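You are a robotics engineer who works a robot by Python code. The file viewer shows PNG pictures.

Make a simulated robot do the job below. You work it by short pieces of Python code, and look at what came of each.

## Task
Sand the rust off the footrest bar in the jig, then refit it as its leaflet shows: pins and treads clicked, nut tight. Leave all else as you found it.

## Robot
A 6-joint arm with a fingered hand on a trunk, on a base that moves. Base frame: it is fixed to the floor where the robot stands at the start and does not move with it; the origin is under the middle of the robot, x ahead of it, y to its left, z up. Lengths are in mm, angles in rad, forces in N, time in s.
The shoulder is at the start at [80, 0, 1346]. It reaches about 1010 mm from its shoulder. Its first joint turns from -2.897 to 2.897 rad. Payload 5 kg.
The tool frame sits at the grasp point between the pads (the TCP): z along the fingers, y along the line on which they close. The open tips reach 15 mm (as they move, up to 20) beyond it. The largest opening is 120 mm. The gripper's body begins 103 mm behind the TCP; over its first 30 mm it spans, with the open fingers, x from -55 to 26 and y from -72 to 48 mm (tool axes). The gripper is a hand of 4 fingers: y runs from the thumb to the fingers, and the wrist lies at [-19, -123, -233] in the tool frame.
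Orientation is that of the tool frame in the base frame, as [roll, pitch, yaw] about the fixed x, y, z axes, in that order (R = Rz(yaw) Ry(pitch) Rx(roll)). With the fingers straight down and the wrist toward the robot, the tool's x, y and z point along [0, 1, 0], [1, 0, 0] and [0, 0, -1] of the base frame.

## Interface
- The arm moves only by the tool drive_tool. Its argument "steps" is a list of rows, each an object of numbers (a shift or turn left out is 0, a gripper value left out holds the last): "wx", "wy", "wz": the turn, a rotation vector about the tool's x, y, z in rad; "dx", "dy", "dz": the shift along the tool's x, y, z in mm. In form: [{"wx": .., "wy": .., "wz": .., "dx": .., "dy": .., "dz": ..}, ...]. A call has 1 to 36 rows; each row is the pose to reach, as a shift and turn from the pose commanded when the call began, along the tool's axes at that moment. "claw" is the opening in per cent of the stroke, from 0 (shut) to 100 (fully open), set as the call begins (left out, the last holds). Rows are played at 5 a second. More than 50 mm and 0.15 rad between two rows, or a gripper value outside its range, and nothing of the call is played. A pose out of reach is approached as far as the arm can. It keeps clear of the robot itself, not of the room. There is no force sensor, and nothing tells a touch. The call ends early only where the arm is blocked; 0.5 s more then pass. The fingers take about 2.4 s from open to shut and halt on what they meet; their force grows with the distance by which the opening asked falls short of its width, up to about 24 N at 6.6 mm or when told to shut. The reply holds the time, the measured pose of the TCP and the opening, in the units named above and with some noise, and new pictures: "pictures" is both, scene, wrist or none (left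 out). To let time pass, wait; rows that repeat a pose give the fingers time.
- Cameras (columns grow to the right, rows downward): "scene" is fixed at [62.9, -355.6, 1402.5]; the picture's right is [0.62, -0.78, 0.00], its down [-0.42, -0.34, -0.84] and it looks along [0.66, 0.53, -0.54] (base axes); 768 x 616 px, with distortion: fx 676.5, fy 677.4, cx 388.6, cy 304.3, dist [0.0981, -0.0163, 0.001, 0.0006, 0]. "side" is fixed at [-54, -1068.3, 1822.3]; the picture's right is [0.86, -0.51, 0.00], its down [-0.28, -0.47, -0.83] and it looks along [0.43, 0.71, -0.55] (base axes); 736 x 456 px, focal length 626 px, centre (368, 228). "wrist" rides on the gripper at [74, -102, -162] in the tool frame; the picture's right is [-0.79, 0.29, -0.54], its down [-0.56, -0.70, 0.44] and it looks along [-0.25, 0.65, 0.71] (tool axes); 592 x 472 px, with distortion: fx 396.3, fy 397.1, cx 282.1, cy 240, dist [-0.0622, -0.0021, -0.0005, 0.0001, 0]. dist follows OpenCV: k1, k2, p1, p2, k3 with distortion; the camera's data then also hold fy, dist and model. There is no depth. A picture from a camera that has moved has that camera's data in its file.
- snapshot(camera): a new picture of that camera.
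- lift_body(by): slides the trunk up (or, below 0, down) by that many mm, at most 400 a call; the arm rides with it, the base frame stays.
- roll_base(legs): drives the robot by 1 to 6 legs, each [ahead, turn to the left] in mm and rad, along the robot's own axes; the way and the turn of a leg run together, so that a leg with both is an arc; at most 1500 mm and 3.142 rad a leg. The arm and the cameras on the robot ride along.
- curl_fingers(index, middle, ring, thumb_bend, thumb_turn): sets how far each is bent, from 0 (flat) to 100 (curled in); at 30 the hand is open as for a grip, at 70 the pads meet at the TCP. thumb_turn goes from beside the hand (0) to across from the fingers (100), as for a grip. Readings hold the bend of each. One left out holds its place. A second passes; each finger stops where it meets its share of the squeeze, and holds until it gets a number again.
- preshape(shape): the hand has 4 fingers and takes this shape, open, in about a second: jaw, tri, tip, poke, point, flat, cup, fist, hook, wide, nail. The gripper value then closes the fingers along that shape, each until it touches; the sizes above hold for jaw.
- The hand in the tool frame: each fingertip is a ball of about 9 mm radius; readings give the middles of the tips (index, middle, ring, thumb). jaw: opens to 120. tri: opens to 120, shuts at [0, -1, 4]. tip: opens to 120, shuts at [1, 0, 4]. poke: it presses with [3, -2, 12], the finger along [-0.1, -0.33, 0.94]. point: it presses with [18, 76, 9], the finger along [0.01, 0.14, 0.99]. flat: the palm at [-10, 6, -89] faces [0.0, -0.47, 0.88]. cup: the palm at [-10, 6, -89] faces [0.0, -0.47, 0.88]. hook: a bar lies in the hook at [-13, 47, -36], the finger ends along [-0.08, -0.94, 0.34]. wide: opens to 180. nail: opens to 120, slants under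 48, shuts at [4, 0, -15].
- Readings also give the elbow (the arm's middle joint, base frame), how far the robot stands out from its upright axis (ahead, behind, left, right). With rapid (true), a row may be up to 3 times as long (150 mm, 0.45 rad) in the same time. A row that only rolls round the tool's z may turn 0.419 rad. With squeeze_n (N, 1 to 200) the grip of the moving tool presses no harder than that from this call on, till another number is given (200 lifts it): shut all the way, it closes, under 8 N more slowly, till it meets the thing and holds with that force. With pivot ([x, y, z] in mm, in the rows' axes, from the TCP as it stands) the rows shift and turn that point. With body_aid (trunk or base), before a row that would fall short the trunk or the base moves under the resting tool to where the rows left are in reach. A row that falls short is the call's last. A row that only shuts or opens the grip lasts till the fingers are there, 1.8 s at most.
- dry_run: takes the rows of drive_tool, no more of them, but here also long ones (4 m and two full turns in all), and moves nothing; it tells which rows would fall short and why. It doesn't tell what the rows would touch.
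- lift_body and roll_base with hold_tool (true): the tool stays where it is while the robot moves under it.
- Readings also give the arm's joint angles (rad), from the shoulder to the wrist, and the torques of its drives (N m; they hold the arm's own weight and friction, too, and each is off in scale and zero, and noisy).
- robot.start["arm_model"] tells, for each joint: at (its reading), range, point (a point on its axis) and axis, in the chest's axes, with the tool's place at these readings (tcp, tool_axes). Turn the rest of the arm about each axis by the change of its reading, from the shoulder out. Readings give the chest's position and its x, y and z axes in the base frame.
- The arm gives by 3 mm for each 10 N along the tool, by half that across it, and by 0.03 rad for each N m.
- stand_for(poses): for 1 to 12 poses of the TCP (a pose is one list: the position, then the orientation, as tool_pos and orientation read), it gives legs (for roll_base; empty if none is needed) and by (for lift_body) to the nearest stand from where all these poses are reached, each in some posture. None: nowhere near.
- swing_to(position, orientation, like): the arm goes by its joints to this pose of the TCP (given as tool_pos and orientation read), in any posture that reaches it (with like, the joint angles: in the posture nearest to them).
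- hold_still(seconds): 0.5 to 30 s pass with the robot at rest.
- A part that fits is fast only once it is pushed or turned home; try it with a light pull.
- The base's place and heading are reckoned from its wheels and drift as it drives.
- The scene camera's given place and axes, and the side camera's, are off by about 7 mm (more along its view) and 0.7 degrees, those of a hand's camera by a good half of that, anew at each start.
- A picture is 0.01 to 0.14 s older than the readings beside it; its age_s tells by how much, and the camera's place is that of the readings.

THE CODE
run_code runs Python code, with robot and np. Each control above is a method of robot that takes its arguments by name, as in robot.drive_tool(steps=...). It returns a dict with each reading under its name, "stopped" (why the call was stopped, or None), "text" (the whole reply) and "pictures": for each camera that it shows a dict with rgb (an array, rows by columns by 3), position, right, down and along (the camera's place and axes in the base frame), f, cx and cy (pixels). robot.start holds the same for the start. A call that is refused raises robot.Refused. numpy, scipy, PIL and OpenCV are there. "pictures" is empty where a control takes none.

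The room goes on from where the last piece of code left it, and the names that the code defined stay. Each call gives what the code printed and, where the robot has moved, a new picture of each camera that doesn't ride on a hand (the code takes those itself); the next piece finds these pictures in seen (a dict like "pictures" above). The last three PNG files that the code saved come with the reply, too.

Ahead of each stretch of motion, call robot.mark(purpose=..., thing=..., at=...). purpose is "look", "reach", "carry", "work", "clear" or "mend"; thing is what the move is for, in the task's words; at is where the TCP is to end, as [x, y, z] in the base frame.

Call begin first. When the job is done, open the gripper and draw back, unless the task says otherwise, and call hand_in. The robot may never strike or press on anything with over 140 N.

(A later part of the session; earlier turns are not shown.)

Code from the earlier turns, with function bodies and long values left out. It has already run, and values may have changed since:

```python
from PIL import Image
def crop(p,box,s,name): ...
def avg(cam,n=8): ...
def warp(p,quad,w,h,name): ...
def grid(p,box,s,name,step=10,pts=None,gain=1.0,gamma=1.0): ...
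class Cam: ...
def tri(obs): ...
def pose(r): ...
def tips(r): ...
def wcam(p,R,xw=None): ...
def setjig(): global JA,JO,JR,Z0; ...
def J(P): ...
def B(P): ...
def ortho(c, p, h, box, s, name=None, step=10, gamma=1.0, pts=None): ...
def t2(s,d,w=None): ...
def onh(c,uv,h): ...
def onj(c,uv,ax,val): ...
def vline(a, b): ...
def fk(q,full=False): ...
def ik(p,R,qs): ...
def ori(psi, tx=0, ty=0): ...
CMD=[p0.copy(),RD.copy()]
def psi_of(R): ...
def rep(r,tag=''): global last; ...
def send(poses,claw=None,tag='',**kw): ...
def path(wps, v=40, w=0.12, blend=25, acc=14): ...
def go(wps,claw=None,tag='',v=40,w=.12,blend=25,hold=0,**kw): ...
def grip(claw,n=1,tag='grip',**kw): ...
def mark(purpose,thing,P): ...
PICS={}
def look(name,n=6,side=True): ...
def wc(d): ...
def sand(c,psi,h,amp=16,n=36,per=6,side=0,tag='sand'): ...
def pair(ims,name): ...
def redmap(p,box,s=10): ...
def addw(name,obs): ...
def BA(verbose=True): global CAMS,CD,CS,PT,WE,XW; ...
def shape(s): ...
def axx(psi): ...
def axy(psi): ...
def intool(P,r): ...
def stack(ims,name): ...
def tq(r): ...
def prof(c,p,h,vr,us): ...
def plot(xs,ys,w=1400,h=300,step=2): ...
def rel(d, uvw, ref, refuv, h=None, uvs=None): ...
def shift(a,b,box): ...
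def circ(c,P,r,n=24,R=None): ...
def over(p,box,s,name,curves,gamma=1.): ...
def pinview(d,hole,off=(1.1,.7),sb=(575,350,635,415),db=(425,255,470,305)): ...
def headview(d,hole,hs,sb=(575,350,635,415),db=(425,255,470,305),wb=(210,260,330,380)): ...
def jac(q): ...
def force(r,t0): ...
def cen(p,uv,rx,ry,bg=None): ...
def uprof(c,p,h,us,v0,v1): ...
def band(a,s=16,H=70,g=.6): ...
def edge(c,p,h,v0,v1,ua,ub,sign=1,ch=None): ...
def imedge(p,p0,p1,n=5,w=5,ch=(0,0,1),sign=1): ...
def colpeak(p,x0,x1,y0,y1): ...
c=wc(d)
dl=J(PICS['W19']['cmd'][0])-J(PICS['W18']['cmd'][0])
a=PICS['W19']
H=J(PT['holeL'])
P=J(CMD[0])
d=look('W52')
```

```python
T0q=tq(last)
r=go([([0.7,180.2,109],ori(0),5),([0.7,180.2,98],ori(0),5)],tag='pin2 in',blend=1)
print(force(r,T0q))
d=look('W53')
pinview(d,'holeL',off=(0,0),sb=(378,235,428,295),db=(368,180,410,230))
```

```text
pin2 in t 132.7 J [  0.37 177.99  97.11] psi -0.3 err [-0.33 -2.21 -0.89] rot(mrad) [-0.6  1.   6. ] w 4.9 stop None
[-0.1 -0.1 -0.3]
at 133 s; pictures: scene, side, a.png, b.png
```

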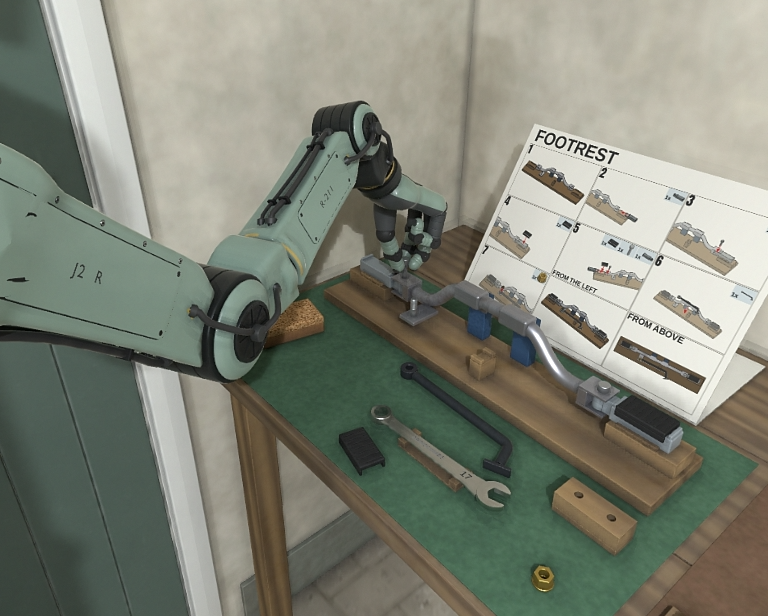

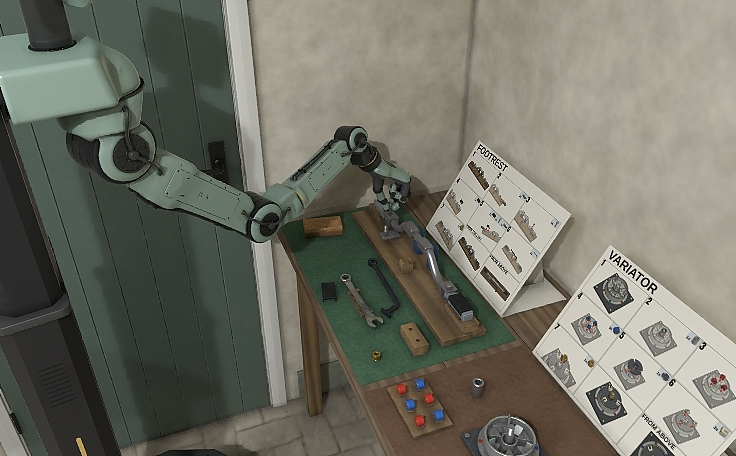

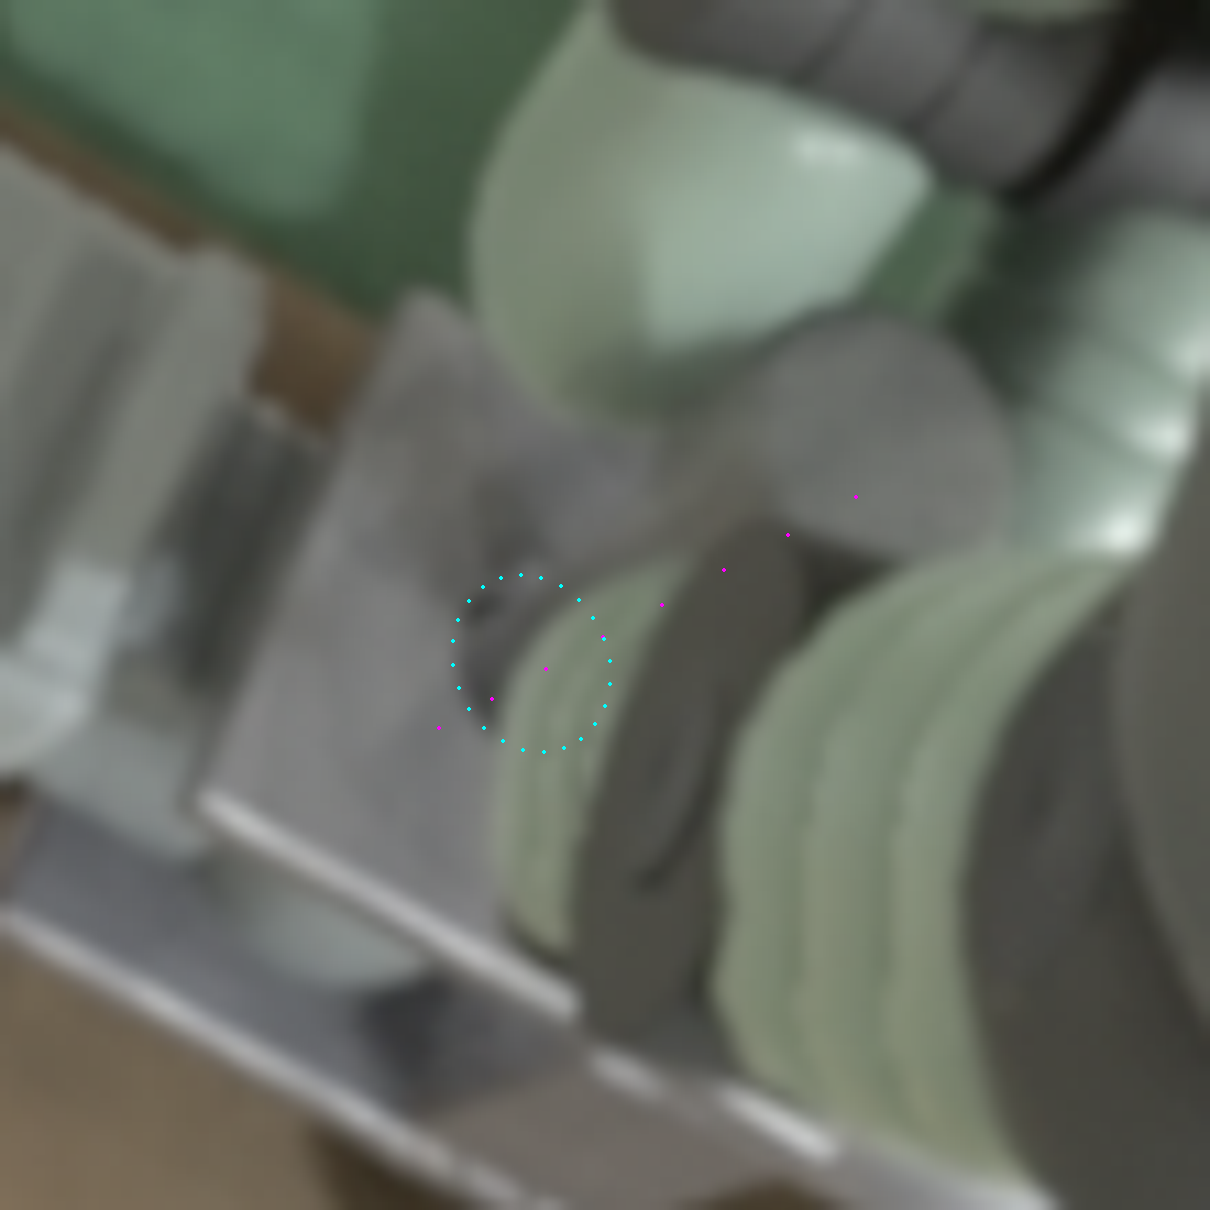

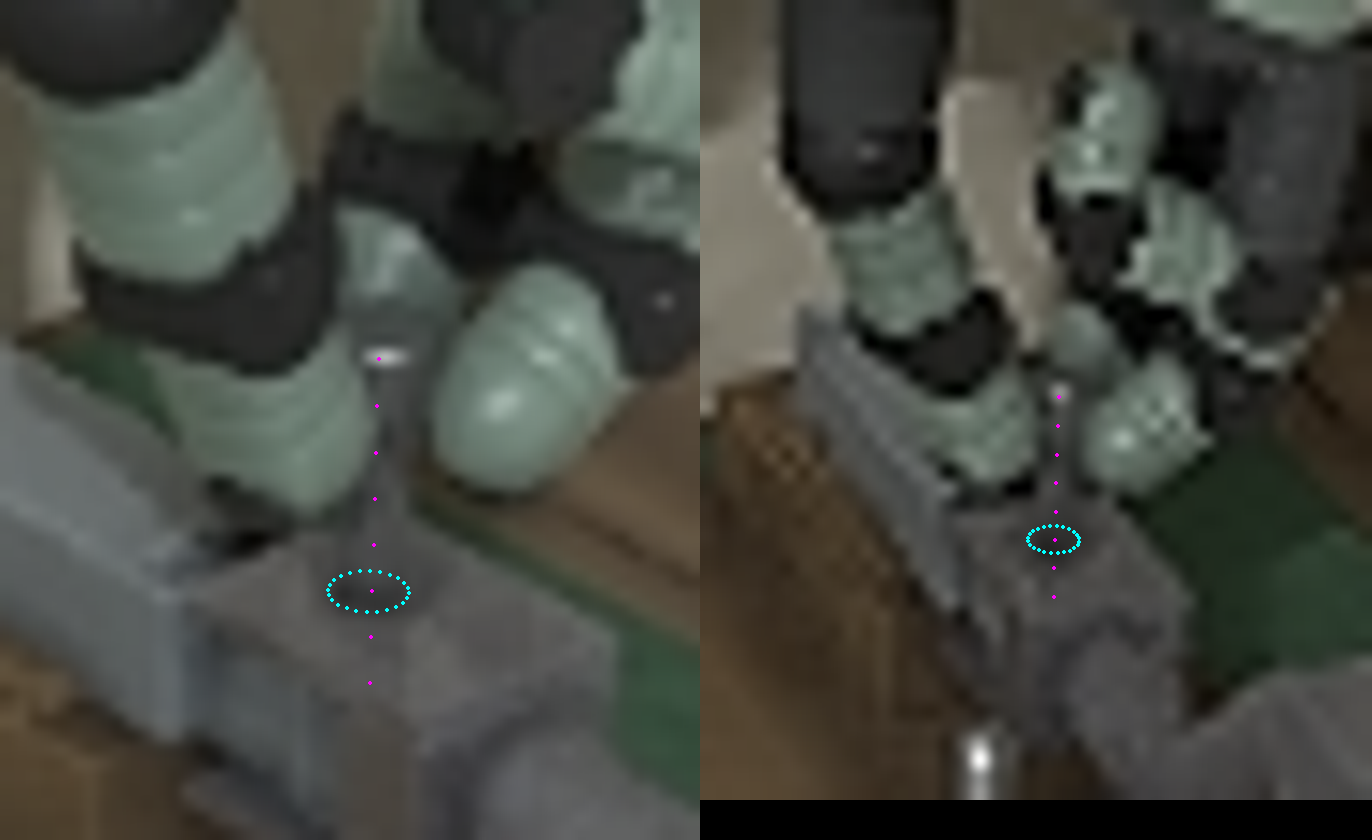

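```python
for n in ('W22','W23','W24','W25','W26','W27'): print(n,J(PICS[n]['cmd'][0])-J(PT['holeR'])*[1,1,0],J(np.array(PICS[n]['r']['tool_pos'])),PICS[n]['r']['gripper_width'],PICS[n]['r']['fingertips'])
r=go([([0.2,180.3,85],ori(0),5)],tag='pin2 in2')
print(force(r,T0q))
d=look('W54')
pinview(d,'holeL',off=(0,0),sb=(378,235,428,295),db=(368,180,410,230))
```

```text
W22 [ -0.55   0.77 101.  ] [  -2.64 -183.8   100.91] 6.8 [[11.3, 11.0, 4.3], [-12.3, 8.8, 4.7], [-33.1, -4.5, -78.0], [1.1, -13.4, 2.8]]
W23 [-0.35  0.57 85.  ] [  -1.3  -185.09   85.01] 26.1 [[11.2, 21.1, 3.9], [-11.2, 21.5, 4.2], [-33.4, -9.1, -66.5], [-0.2, -22.3, 1.9]]
W24 [-1.15  0.57 90.  ] [  -0.58 -185.78   92.41] 0.1 [[11.3, 4.0, 3.4], [-10.3, 1.9, 2.5], [-32.7, -4.9, -78.1], [1.2, -4.9, 2.1]]
W25 [-1.85  0.57 78.  ] [  -2.08 -185.33   88.21] 0.1 [[11.3, 4.0, 3.4], [-12.4, 1.4, 1.6], [-32.7, -4.9, -78.1], [1.2, -4.9, 2.1]]
W26 [-3.35  0.57 68.  ] [  -2.27 -185.36   87.71] 0.1 [[11.3, 4.0, 3.4], [-12.4, 1.4, 1.6], [-32.7, -4.9, -78.1], [1.2, -4.9, 2.1]]
W27 [ -1.85   0.57 110.  ] [  -2.47 -186.61  109.41] 0.1 [[11.3, 4.0, 3.4], [-10.7, 1.9, 3.6], [-32.7, -4.9, -78.1], [1.2, -4.9, 2.1]]
pin2 in2 t 133.7 J [  0.16 179.27  86.71] psi -0.3 err [-0.04 -1.03  1.71] rot(mrad) [-2.6  1.   6. ] w 5.0 stop None
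[-0.   0.1 -4.6]
at 134 s; pictures: scene, side, a.png, b.png
```

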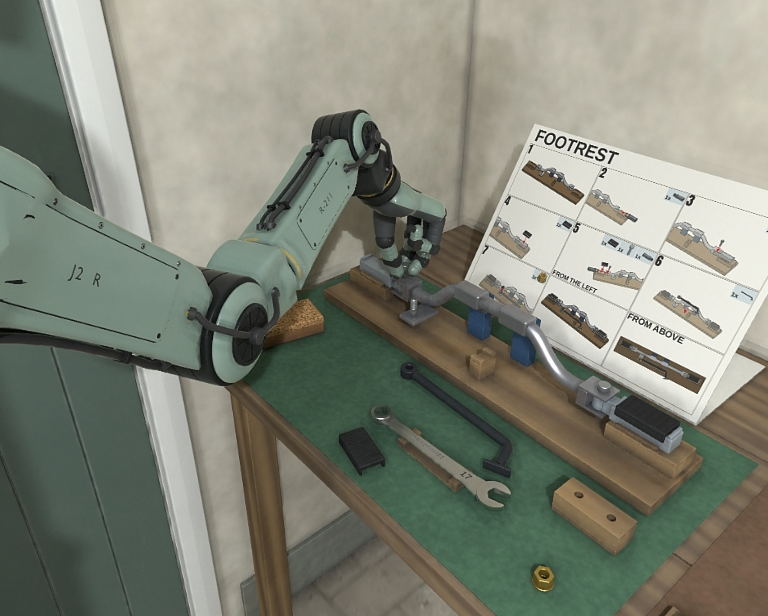

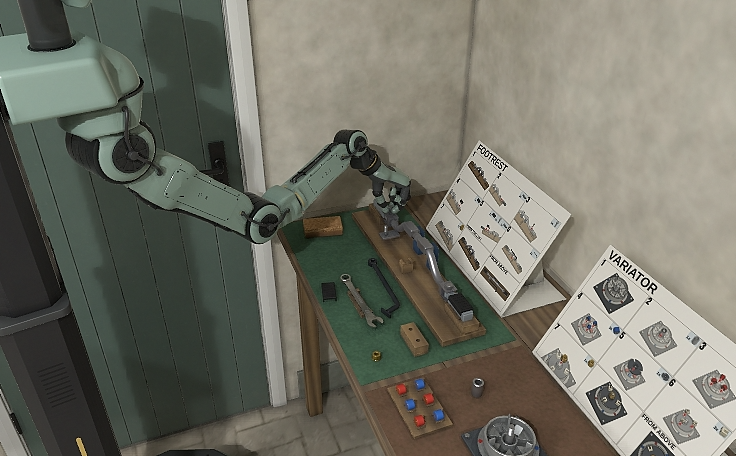

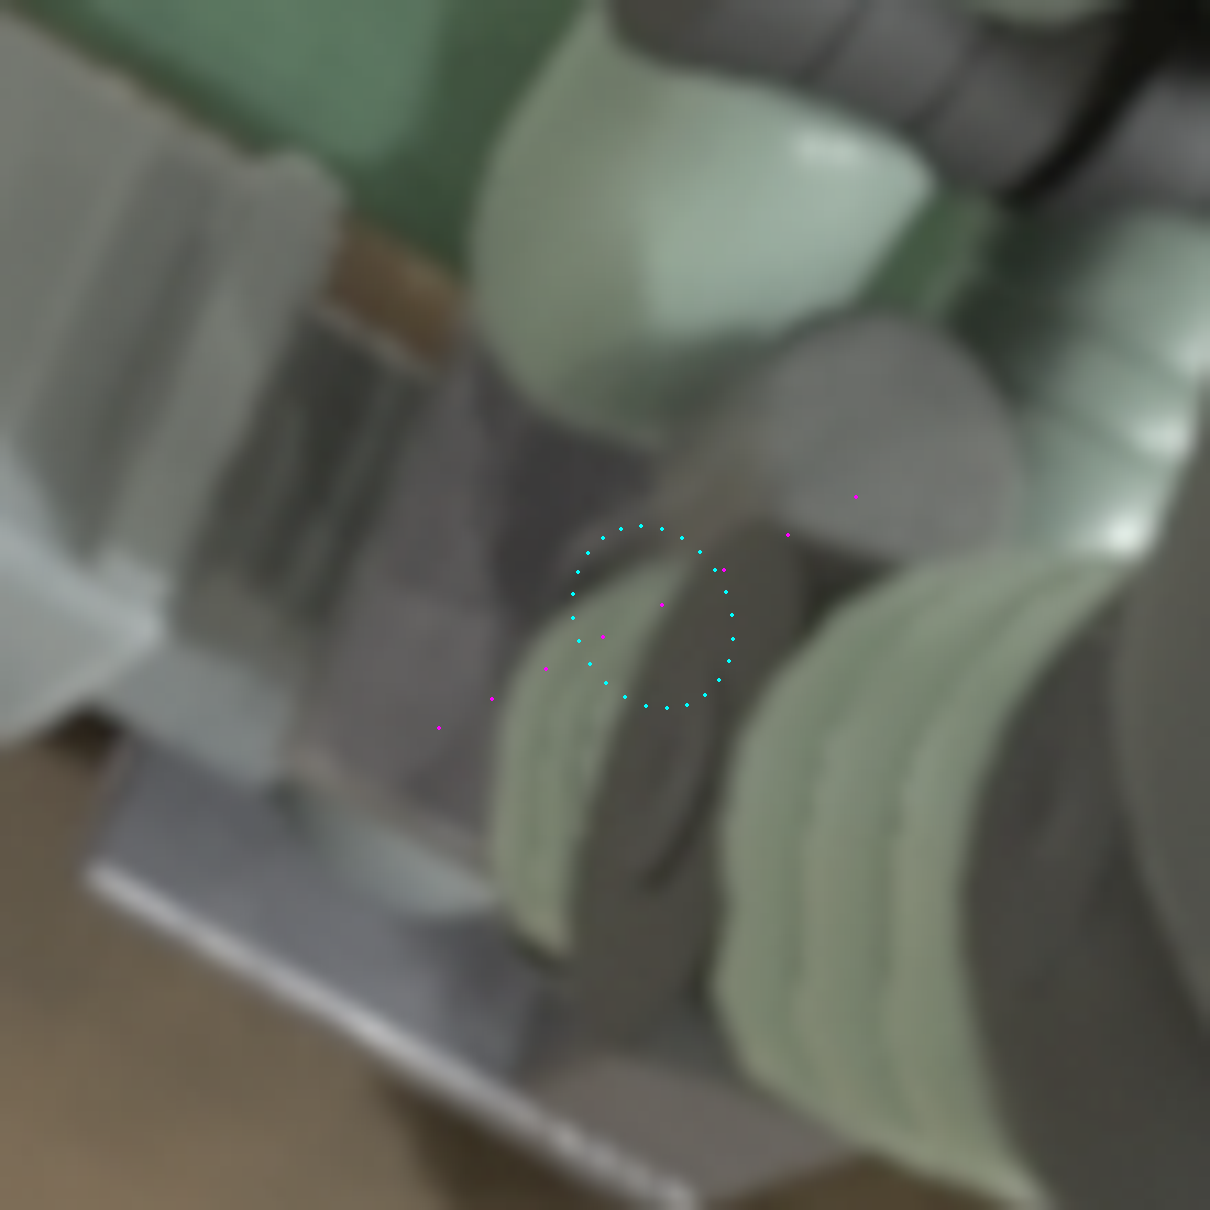

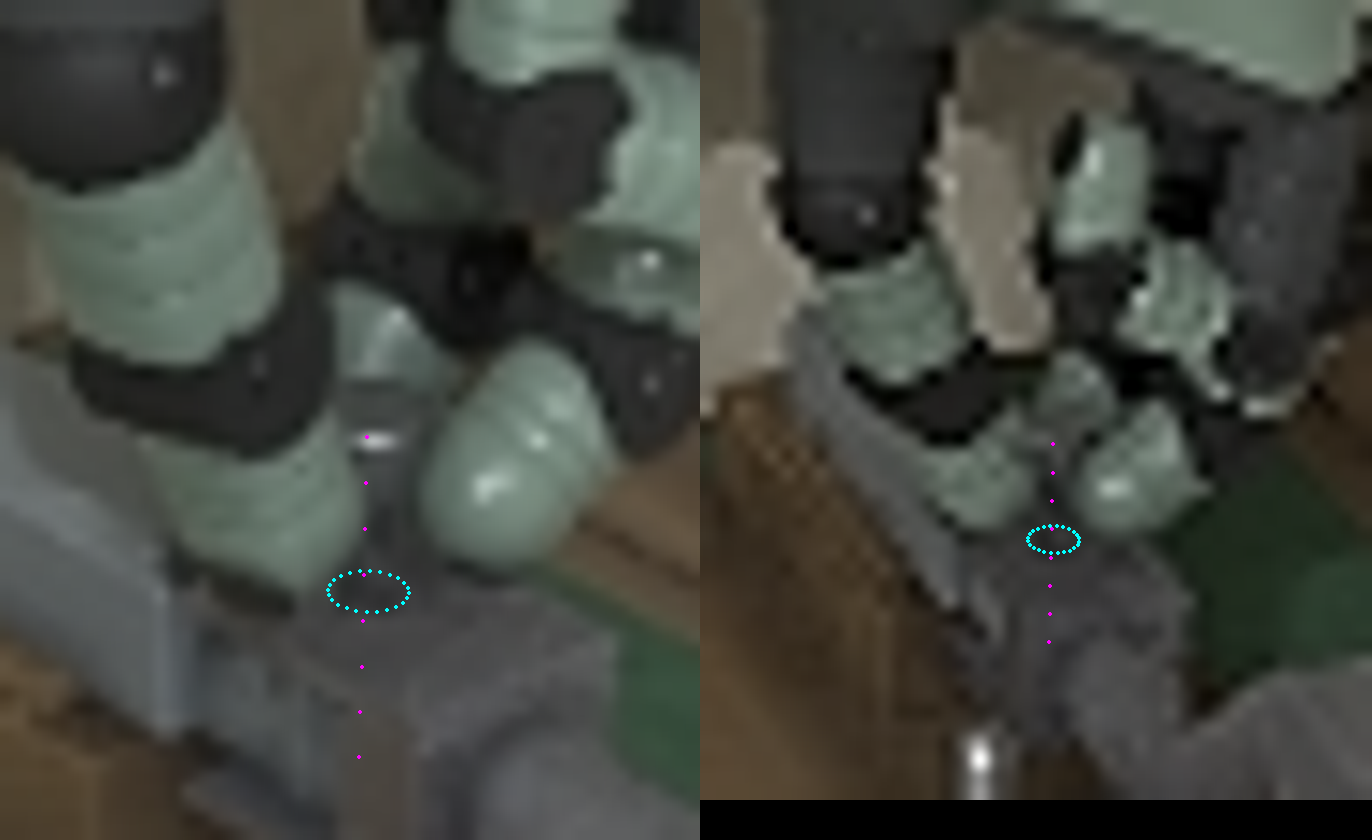

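```python
mark('work','left pin',[-0.8,179.3,88])
r=grip(20,1)
r=go([([-0.3,179.6,110],ori(0),14)],tag='up')
r=grip(0,1,squeeze_n=20)
T0q=tq(last)
r=go([([-0.7,179.4,100],ori(0),6),([-0.7,179.4,90],ori(0),4),([-1.4,179.4,78],ori(0),4),([-2.7,179.4,69],ori(0),4)],tag='press pin2',blend=1,hold=1)
print(force(r,T0q), r['fingertips'])
d=look('W55')
headview(d,'holeL',[66.8,75],sb=(378,235,428,295),db=(368,180,410,230))
```

```text
grip t 135.2 J [  0.52 180.14  84.71] psi -0.2 err [ 0.32 -0.16 -0.29] rot(mrad) [0.6 2.  4. ] w 23.3 stop None
 tips [[13.0, 20.5, 5.0], [-11.8, 20.4, 4.2], [-32.6, -8.6, -65.4], [-0.5, -21.7, 1.8]] bend [61.0, 62.0, 95.0, 62.0, 100.0]
up t 136.2 J [  0.47 179.83 109.51] psi -0.2 err [ 0.77  0.23 -0.49] rot(mrad) [-1.6  2.   4. ] w 23.5 stop None
grip t 137.7 J [  0.57 179.84 109.41] psi -0.2 err [ 0.87  0.24 -0.59] rot(mrad) [0.6 2.  4. ] w 0.0 stop None
 tips [[11.1, 5.5, 5.4], [-11.1, 4.7, 3.7], [-32.6, -8.6, -65.4], [0.4, -8.3, 3.3]] bend [70.0, 71.0, 96.0, 70.0, 100.0]
press pin2 t 140.0 J [ -1.29 180.04  86.41] psi -0.2 err [ 1.41  0.64 17.41] rot(mrad) [-16.6  10.    3.1] w 0.0 stop None
[  5.5   1.8 -28.7] [[11.3, 3.9, 3.6], [-13.4, 1.6, 3.7], [-33.0, -6.1, -78.1], [-0.1, -3.8, 1.9]]
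at 140 s; pictures: scene, side, a.png, b.png
```

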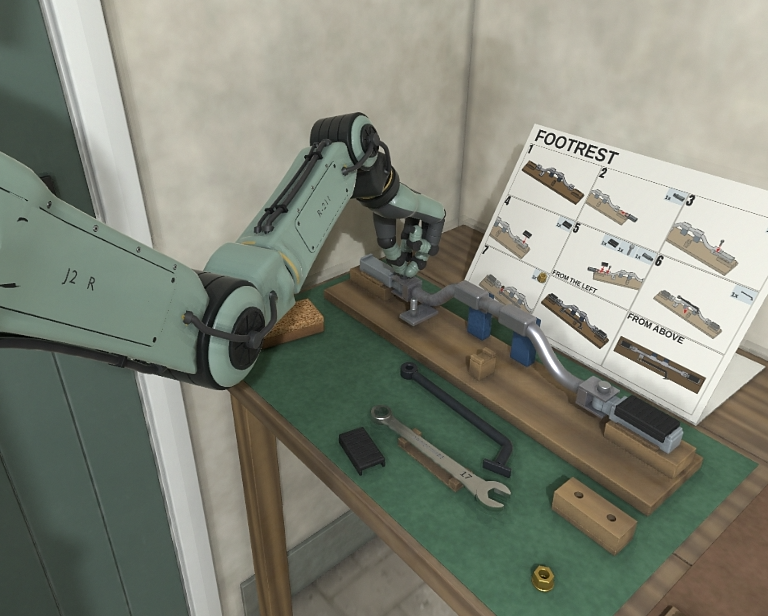

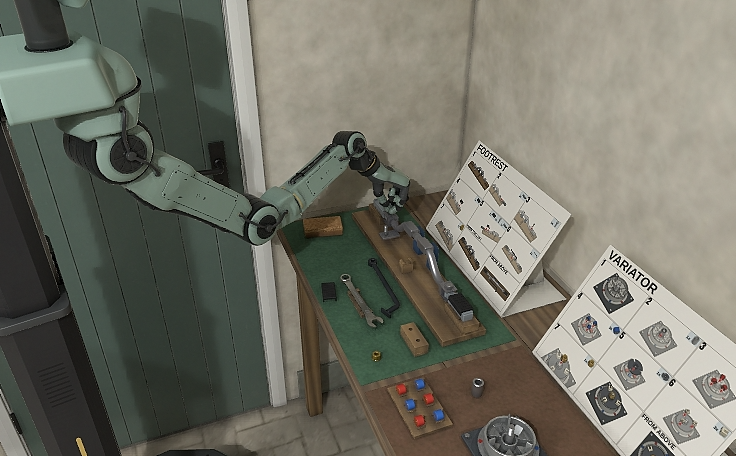

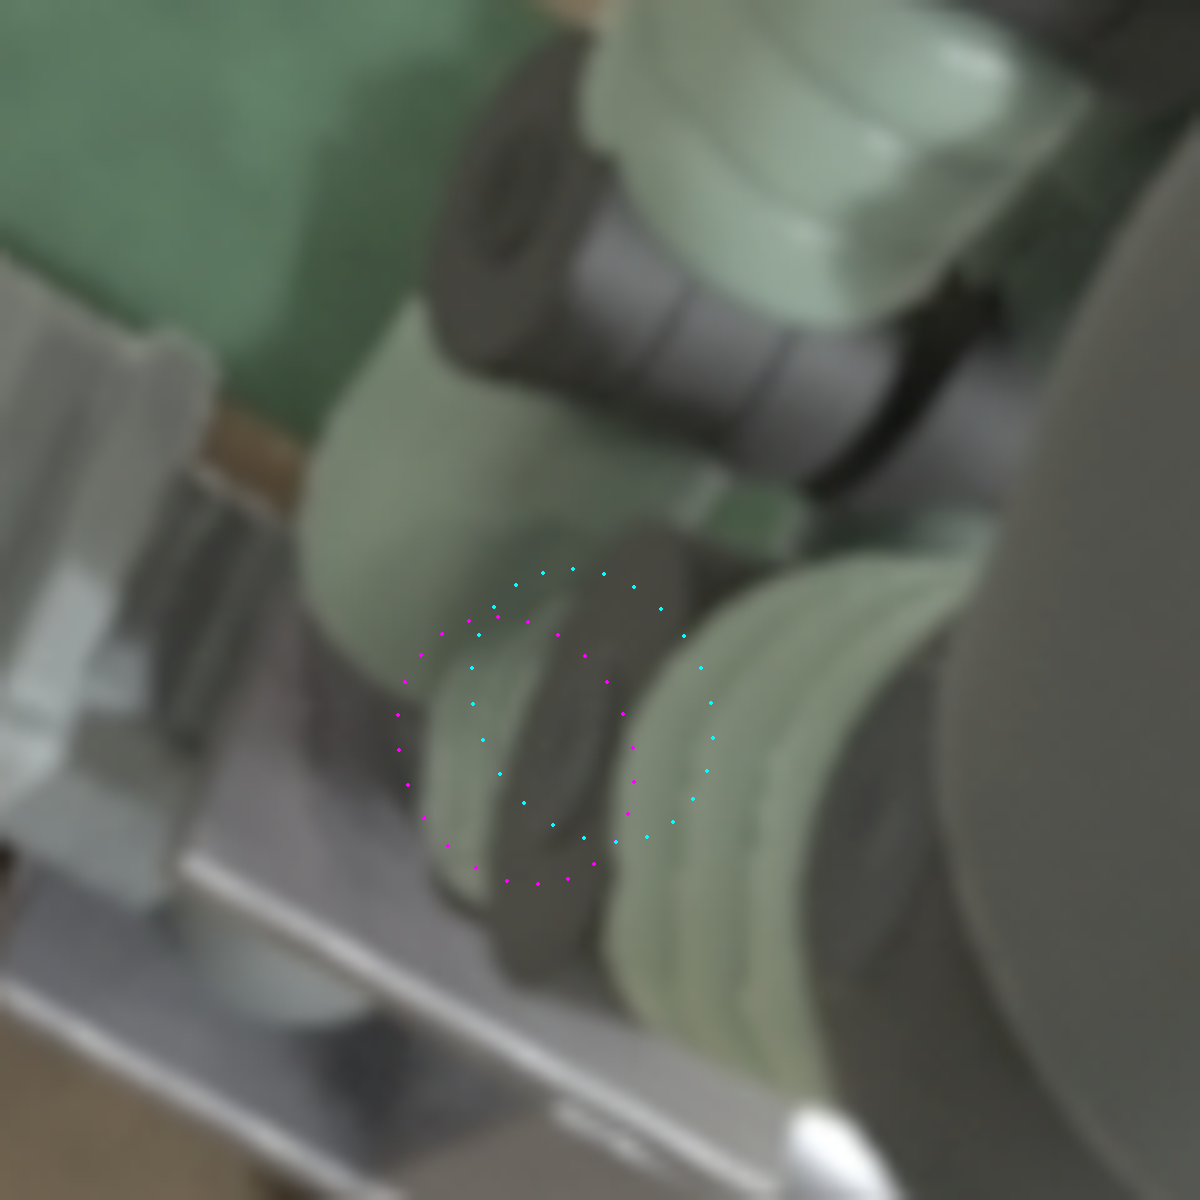

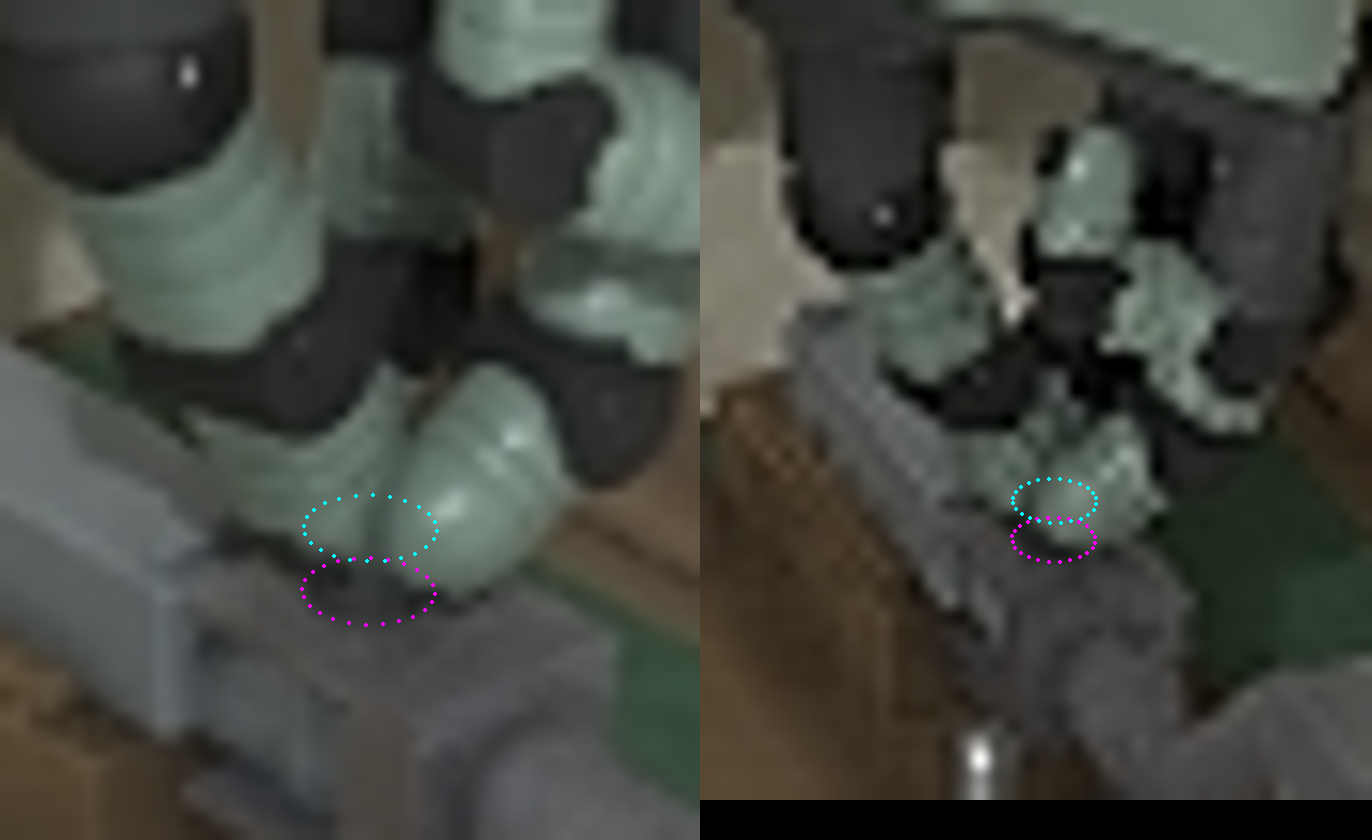

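```python
mark('clear','left pin',[-12,175,120])
r=go([([-1.2,179.4,92],ori(0),12),([-1.2,179.4,108],ori(0),16),([-14,174,122],ori(0),20)],tag='off pin2',blend=6)
d=look('W56')
headview(d,'holeL',[66.8,75],sb=(378,245,428,305),db=(368,185,410,235),wb=(190,280,310,400))
grid(d['S'],(325,390,425,490),11,'c.png',10,gamma=.7)
for n in ('W28','W29','W30'): print(n,J(PICS[n]['cmd'][0]),PICS[n]['r']['gripper_width'],PICS[n]['r']['fingertips'])
```

```text
off pin2 t 141.4 J [-13.59 172.98 122.41] psi -0.3 err [ 0.41 -1.02  0.41] rot(mrad) [-1.6 -0.   5. ] w 0.0 stop None
W28 [-260.9 -148.5   42. ] 42.5 [[11.6, 31.4, 4.3], [-11.3, 31.8, 3.8], [-33.3, -7.9, -65.4], [0.2, -32.5, 4.5]]
W29 [-260.6 -149.2   14. ] 42.9 [[11.2, 31.1, 3.9], [-10.3, 30.8, 4.5], [-33.3, -7.9, -65.4], [0.2, -32.5, 4.5]]
W30 [-260.6 -149.2   15.8] 30.7 [[11.3, 25.6, 5.4], [-11.0, 24.0, 4.8], [-33.3, -7.9, -65.4], [0.0, -26.6, 3.3]]
at 141 s; pictures: scene, side, a.png, b.png, c.png
```

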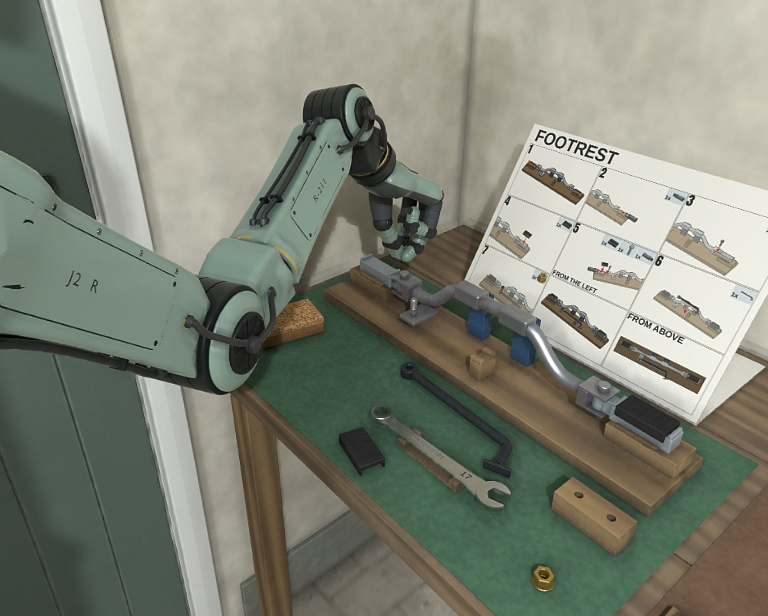

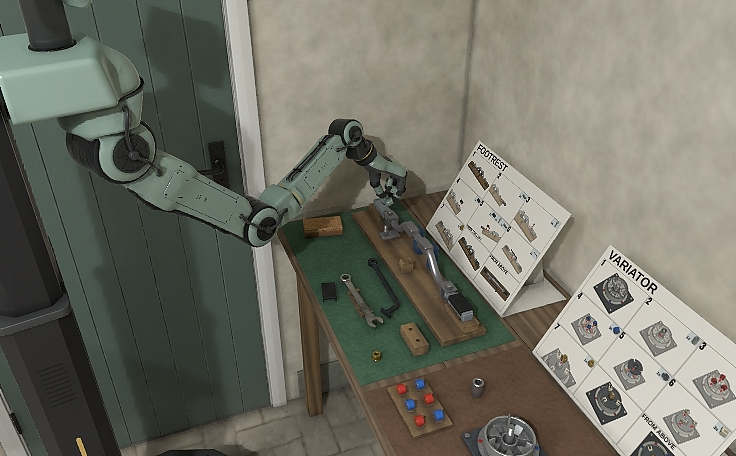

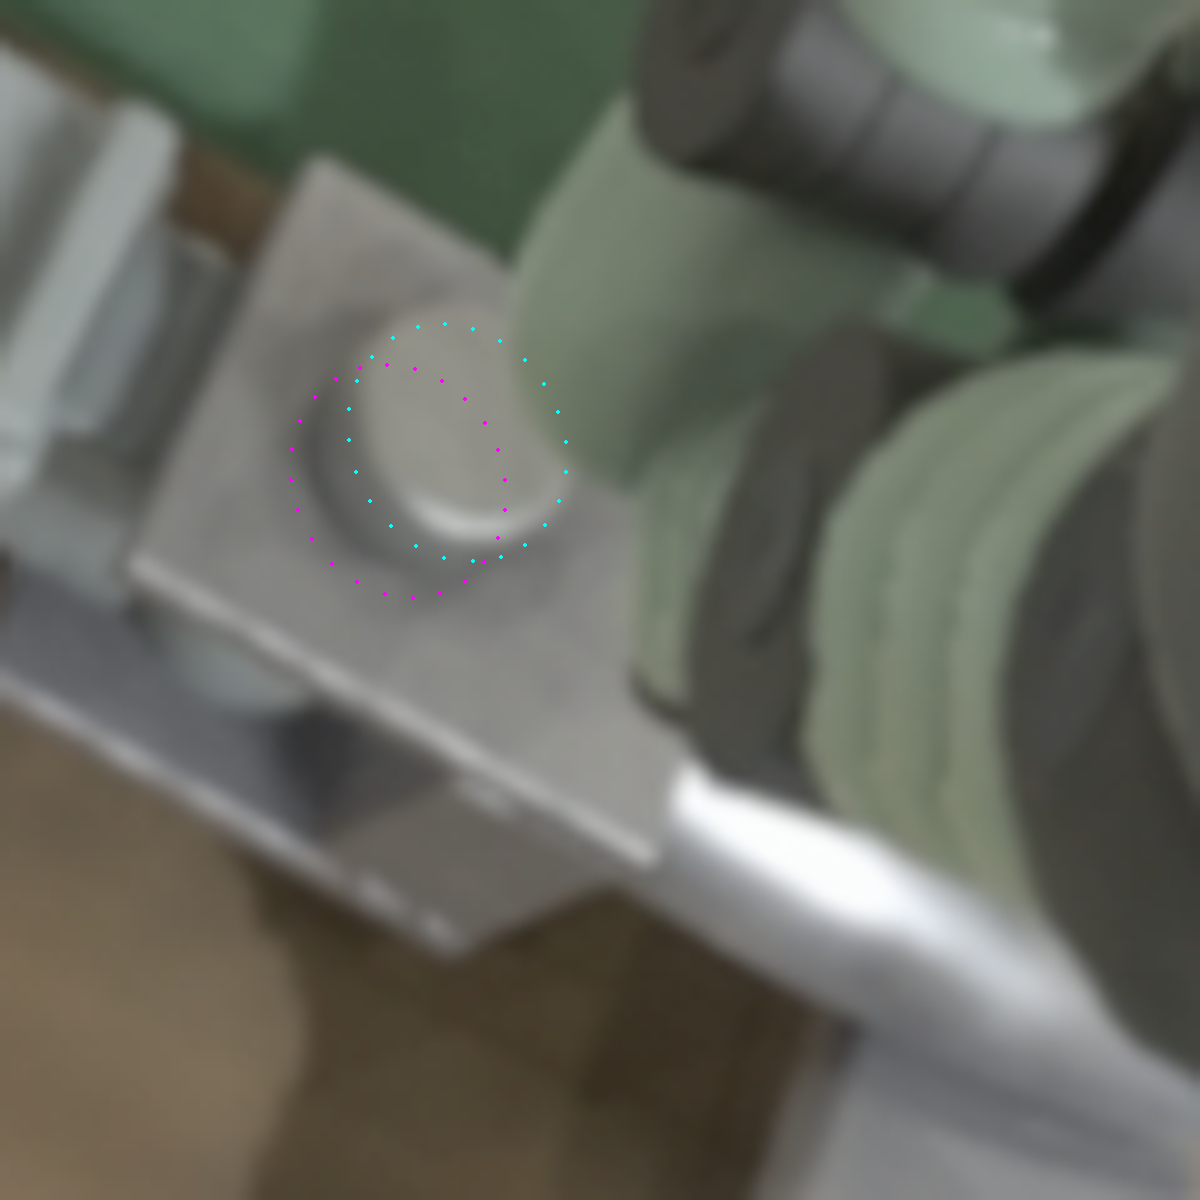

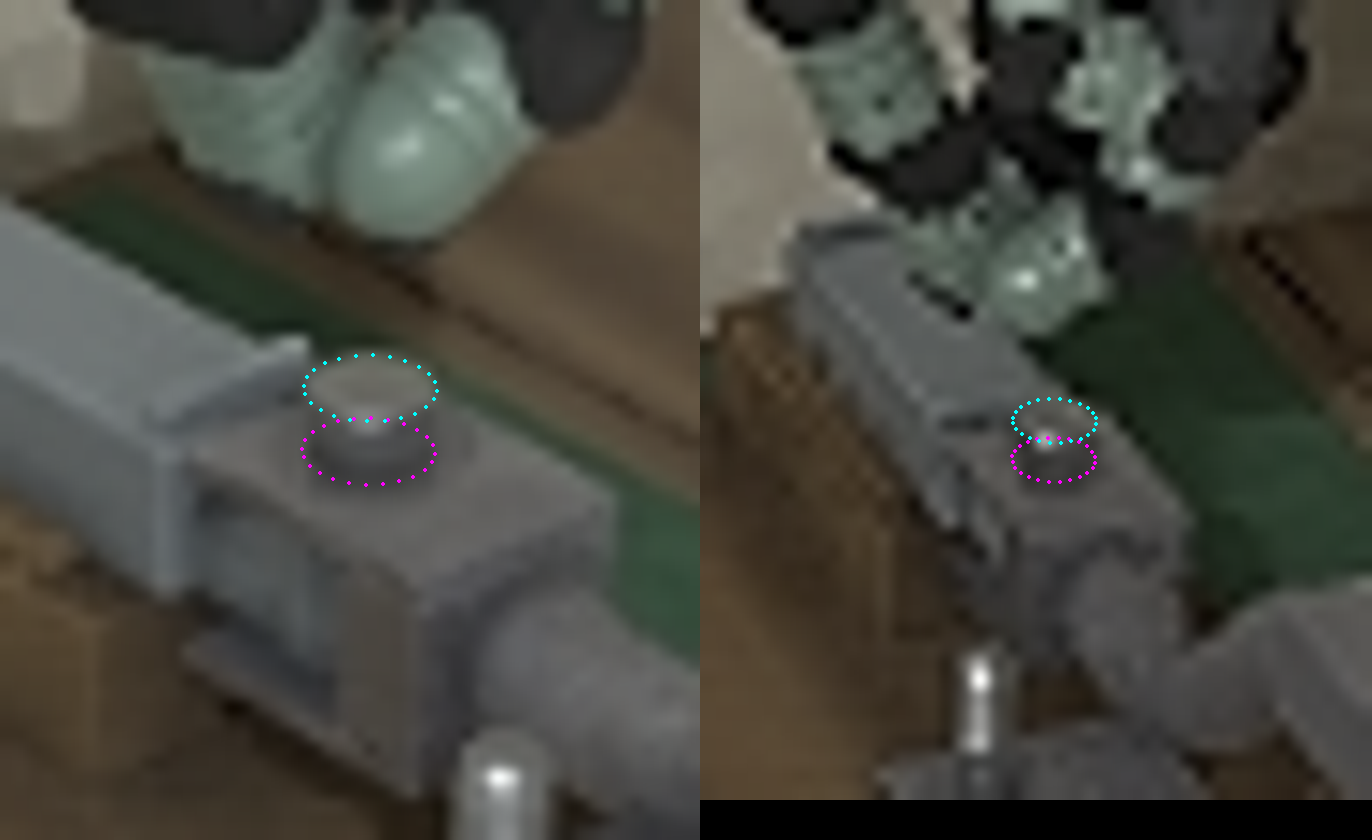

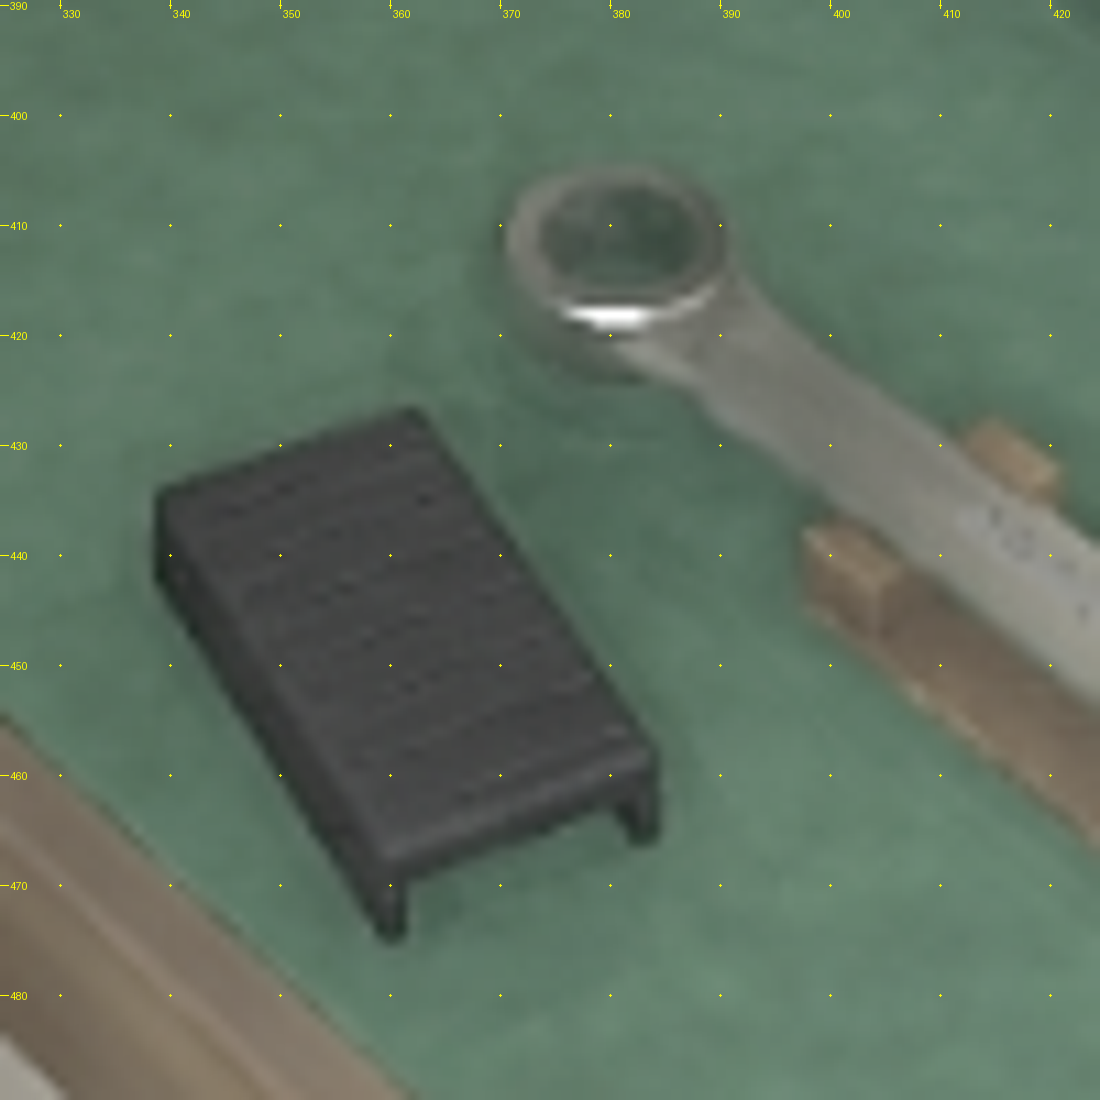

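```python
d=PICS['W56']
C=np.array([onh(CS,q,13.) for q in [(338.4,434),(362.3,426.0),(385,457.5),(360,467.5)]]); print(C, C.mean(0))
e=(C[0]+C[1]-C[2]-C[3])/2; print(np.linalg.norm(e), np.degrees(np.arctan2(-e[0],e[1])), np.linalg.norm(C[1]-C[0]),np.linalg.norm(C[2]-C[3]))
print('bottom',onh(CS,(360,475.5),0.2),onh(CS,(383.5,466.5),0.2))
print('ring',onh(CS,(380.8,411),21.6),'post',[onh(CS,q,h) for q in ((397.5,438.5),(404,443.5)) for h in (12,15,18)],'restbase',onh(CS,(398,445),0.2),onh(CS,(420,463.5),0.2))
ims=[ortho(CS,d['S'],13.,(-290,-170,-110,40),7,None,10,gamma=.7)]
ims[0].save('a.png')
grid(PICS['W29']['S'],(380,440,520,560),8,'b.png',10,gamma=.7)
if 'D' in PICS['W29']: grid(PICS['W29']['D'],(310,280,400,360),12,'c.png',10,gamma=.7)
```

```text
[[-262.86   11.99   13.  ]
 [-231.15    3.47   13.  ]
 [-245.31  -56.31   13.  ]
 [-278.13  -48.98   13.  ]] [-254.36  -22.46   13.  ]
62.143372127334125 -13.697163021655017 32.83529824600012 33.6249175896028
bottom [-278.43  -49.14    0.2 ] [-247.96  -56.73    0.2 ]
ring [-201.3     2.05   21.6 ] post [array([-211.68,  -41.62,   12.  ]), array([-213.83,  -43.91,   15.  ]), array([-215.98,  -46.2 ,   18.  ]), array([-211.44,  -53.29,   12.  ]), array([-213.59,  -55.52,   15.  ]), array([-215.75,  -57.75,   18.  ])] restbase [-210.46  -41.51    0.2 ] [-211.23  -82.08    0.2 ]
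at 141 s; pictures: a.png, b.png
```

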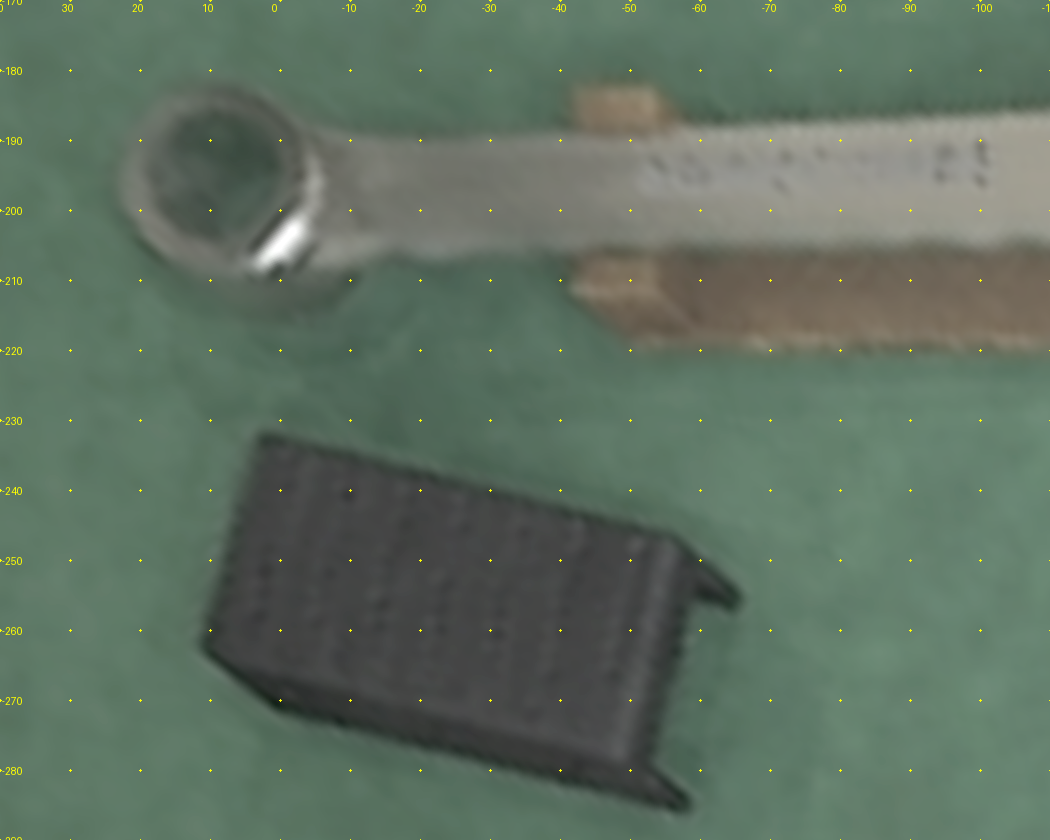

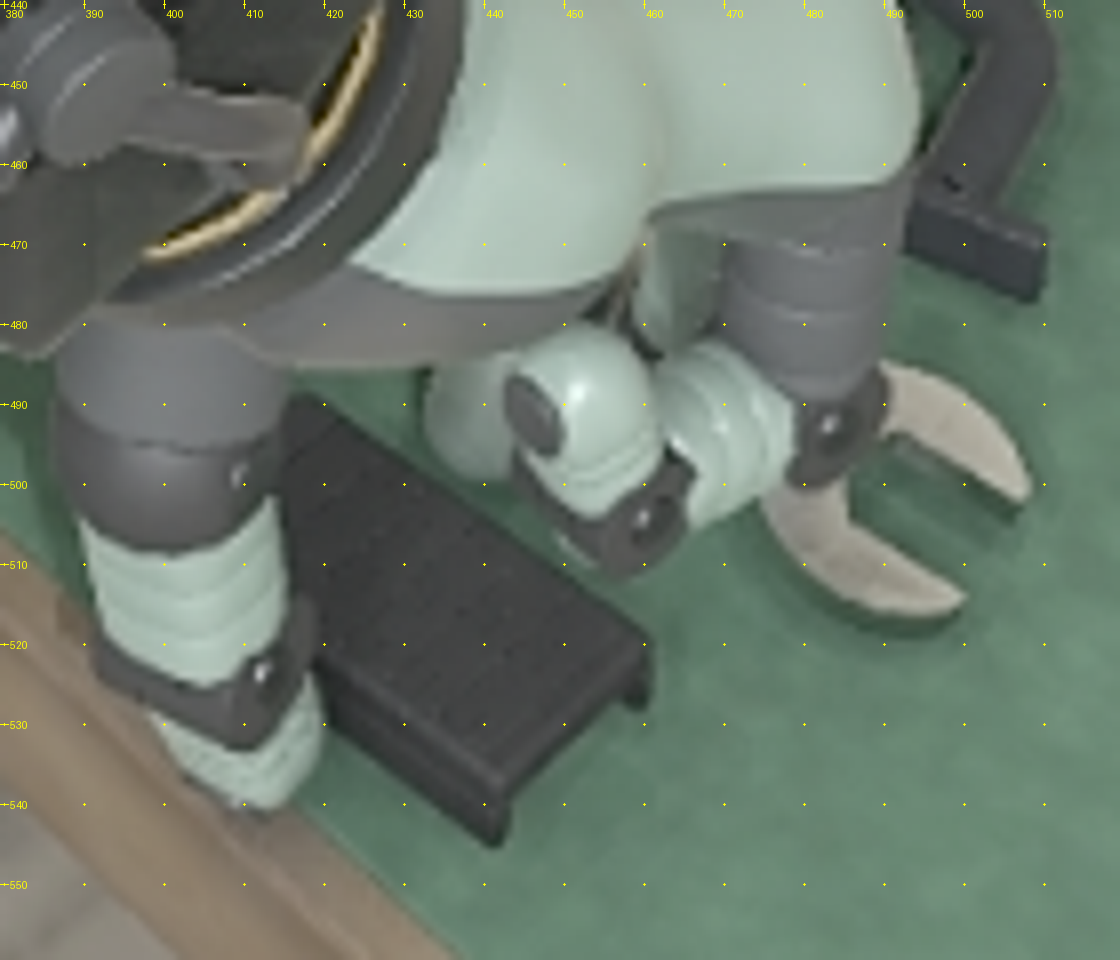

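```python
ps1=-13.8; c1=np.array([-254.8,-22.9,0])
G=c1-8*axx(ps1)-0.6*axy(ps1)+np.array([.3,.6,0]); print(G,axx(ps1),axy(ps1))
mark('reach','left tread',[G[0],G[1],16])
r=go([([-90,130,122],ori(-3)),([G[0],G[1],75],ori(ps1)),([G[0],G[1],44],ori(ps1),15)],claw=32,squeeze_n=12,tag='to tread1',blend=20)
print(r['fingertips'])
d=look('W57')
c=wc(d)
ortho(c,d['W'],13.,(-290,-180,-90,40),8,'a.png',10,gamma=.6)
grid(d['W'],(150,200,390,420),5,'b.png',20,gamma=.6)
```

```text
Traceback (most recent call last):
  File "code93", line 2, in <module>
    G=c1-8*axx(ps1)-0.6*axy(ps1)+np.array([.3,.6,0]); print(G,axx(ps1),axy(ps1))
      ~~^~~~~~~~~~~
ValueError: operands could not be broadcast together with shapes (3,) (2,)
at 141 s; pictures: none, as the robot has not moved
```

```python
ps1=-13.8; c1=np.array([-254.8,-22.9])
G=c1-8*axx(ps1)-0.6*axy(ps1)+np.array([.3,.6]); print(G,axx(ps1),axy(ps1))
mark('reach','left tread',[G[0],G[1],16])
r=go([([-90,130,122],ori(-3)),([G[0],G[1],75],ori(ps1)),([G[0],G[1],44],ori(ps1),15)],claw=32,squeeze_n=12,tag='to tread1',blend=20)
print(r['fingertips'])
d=look('W57')
c=wc(d)
ortho(c,d['W'],13.,(-290,-180,-90,40),8,'a.png',10,gamma=.6)
grid(d['W'],(150,200,390,420),5,'b.png',20,gamma=.6)
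```

```text
[-256.99  -29.93] [0.24 0.97] [ 0.97 -0.24]
to tread1 t 144.2 J [-257.28  -30.17   43.11] psi -14.0 err [-0.29 -0.25 -0.89] rot(mrad) [1.6 0.  4.1] w 36.4 stop None
[[11.4, 28.9, 5.3], [-11.8, 28.3, 4.7], [-32.7, -8.7, -64.6], [0.6, -28.6, 3.6]]
at 144 s; pictures: scene, side, a.png, b.png
```

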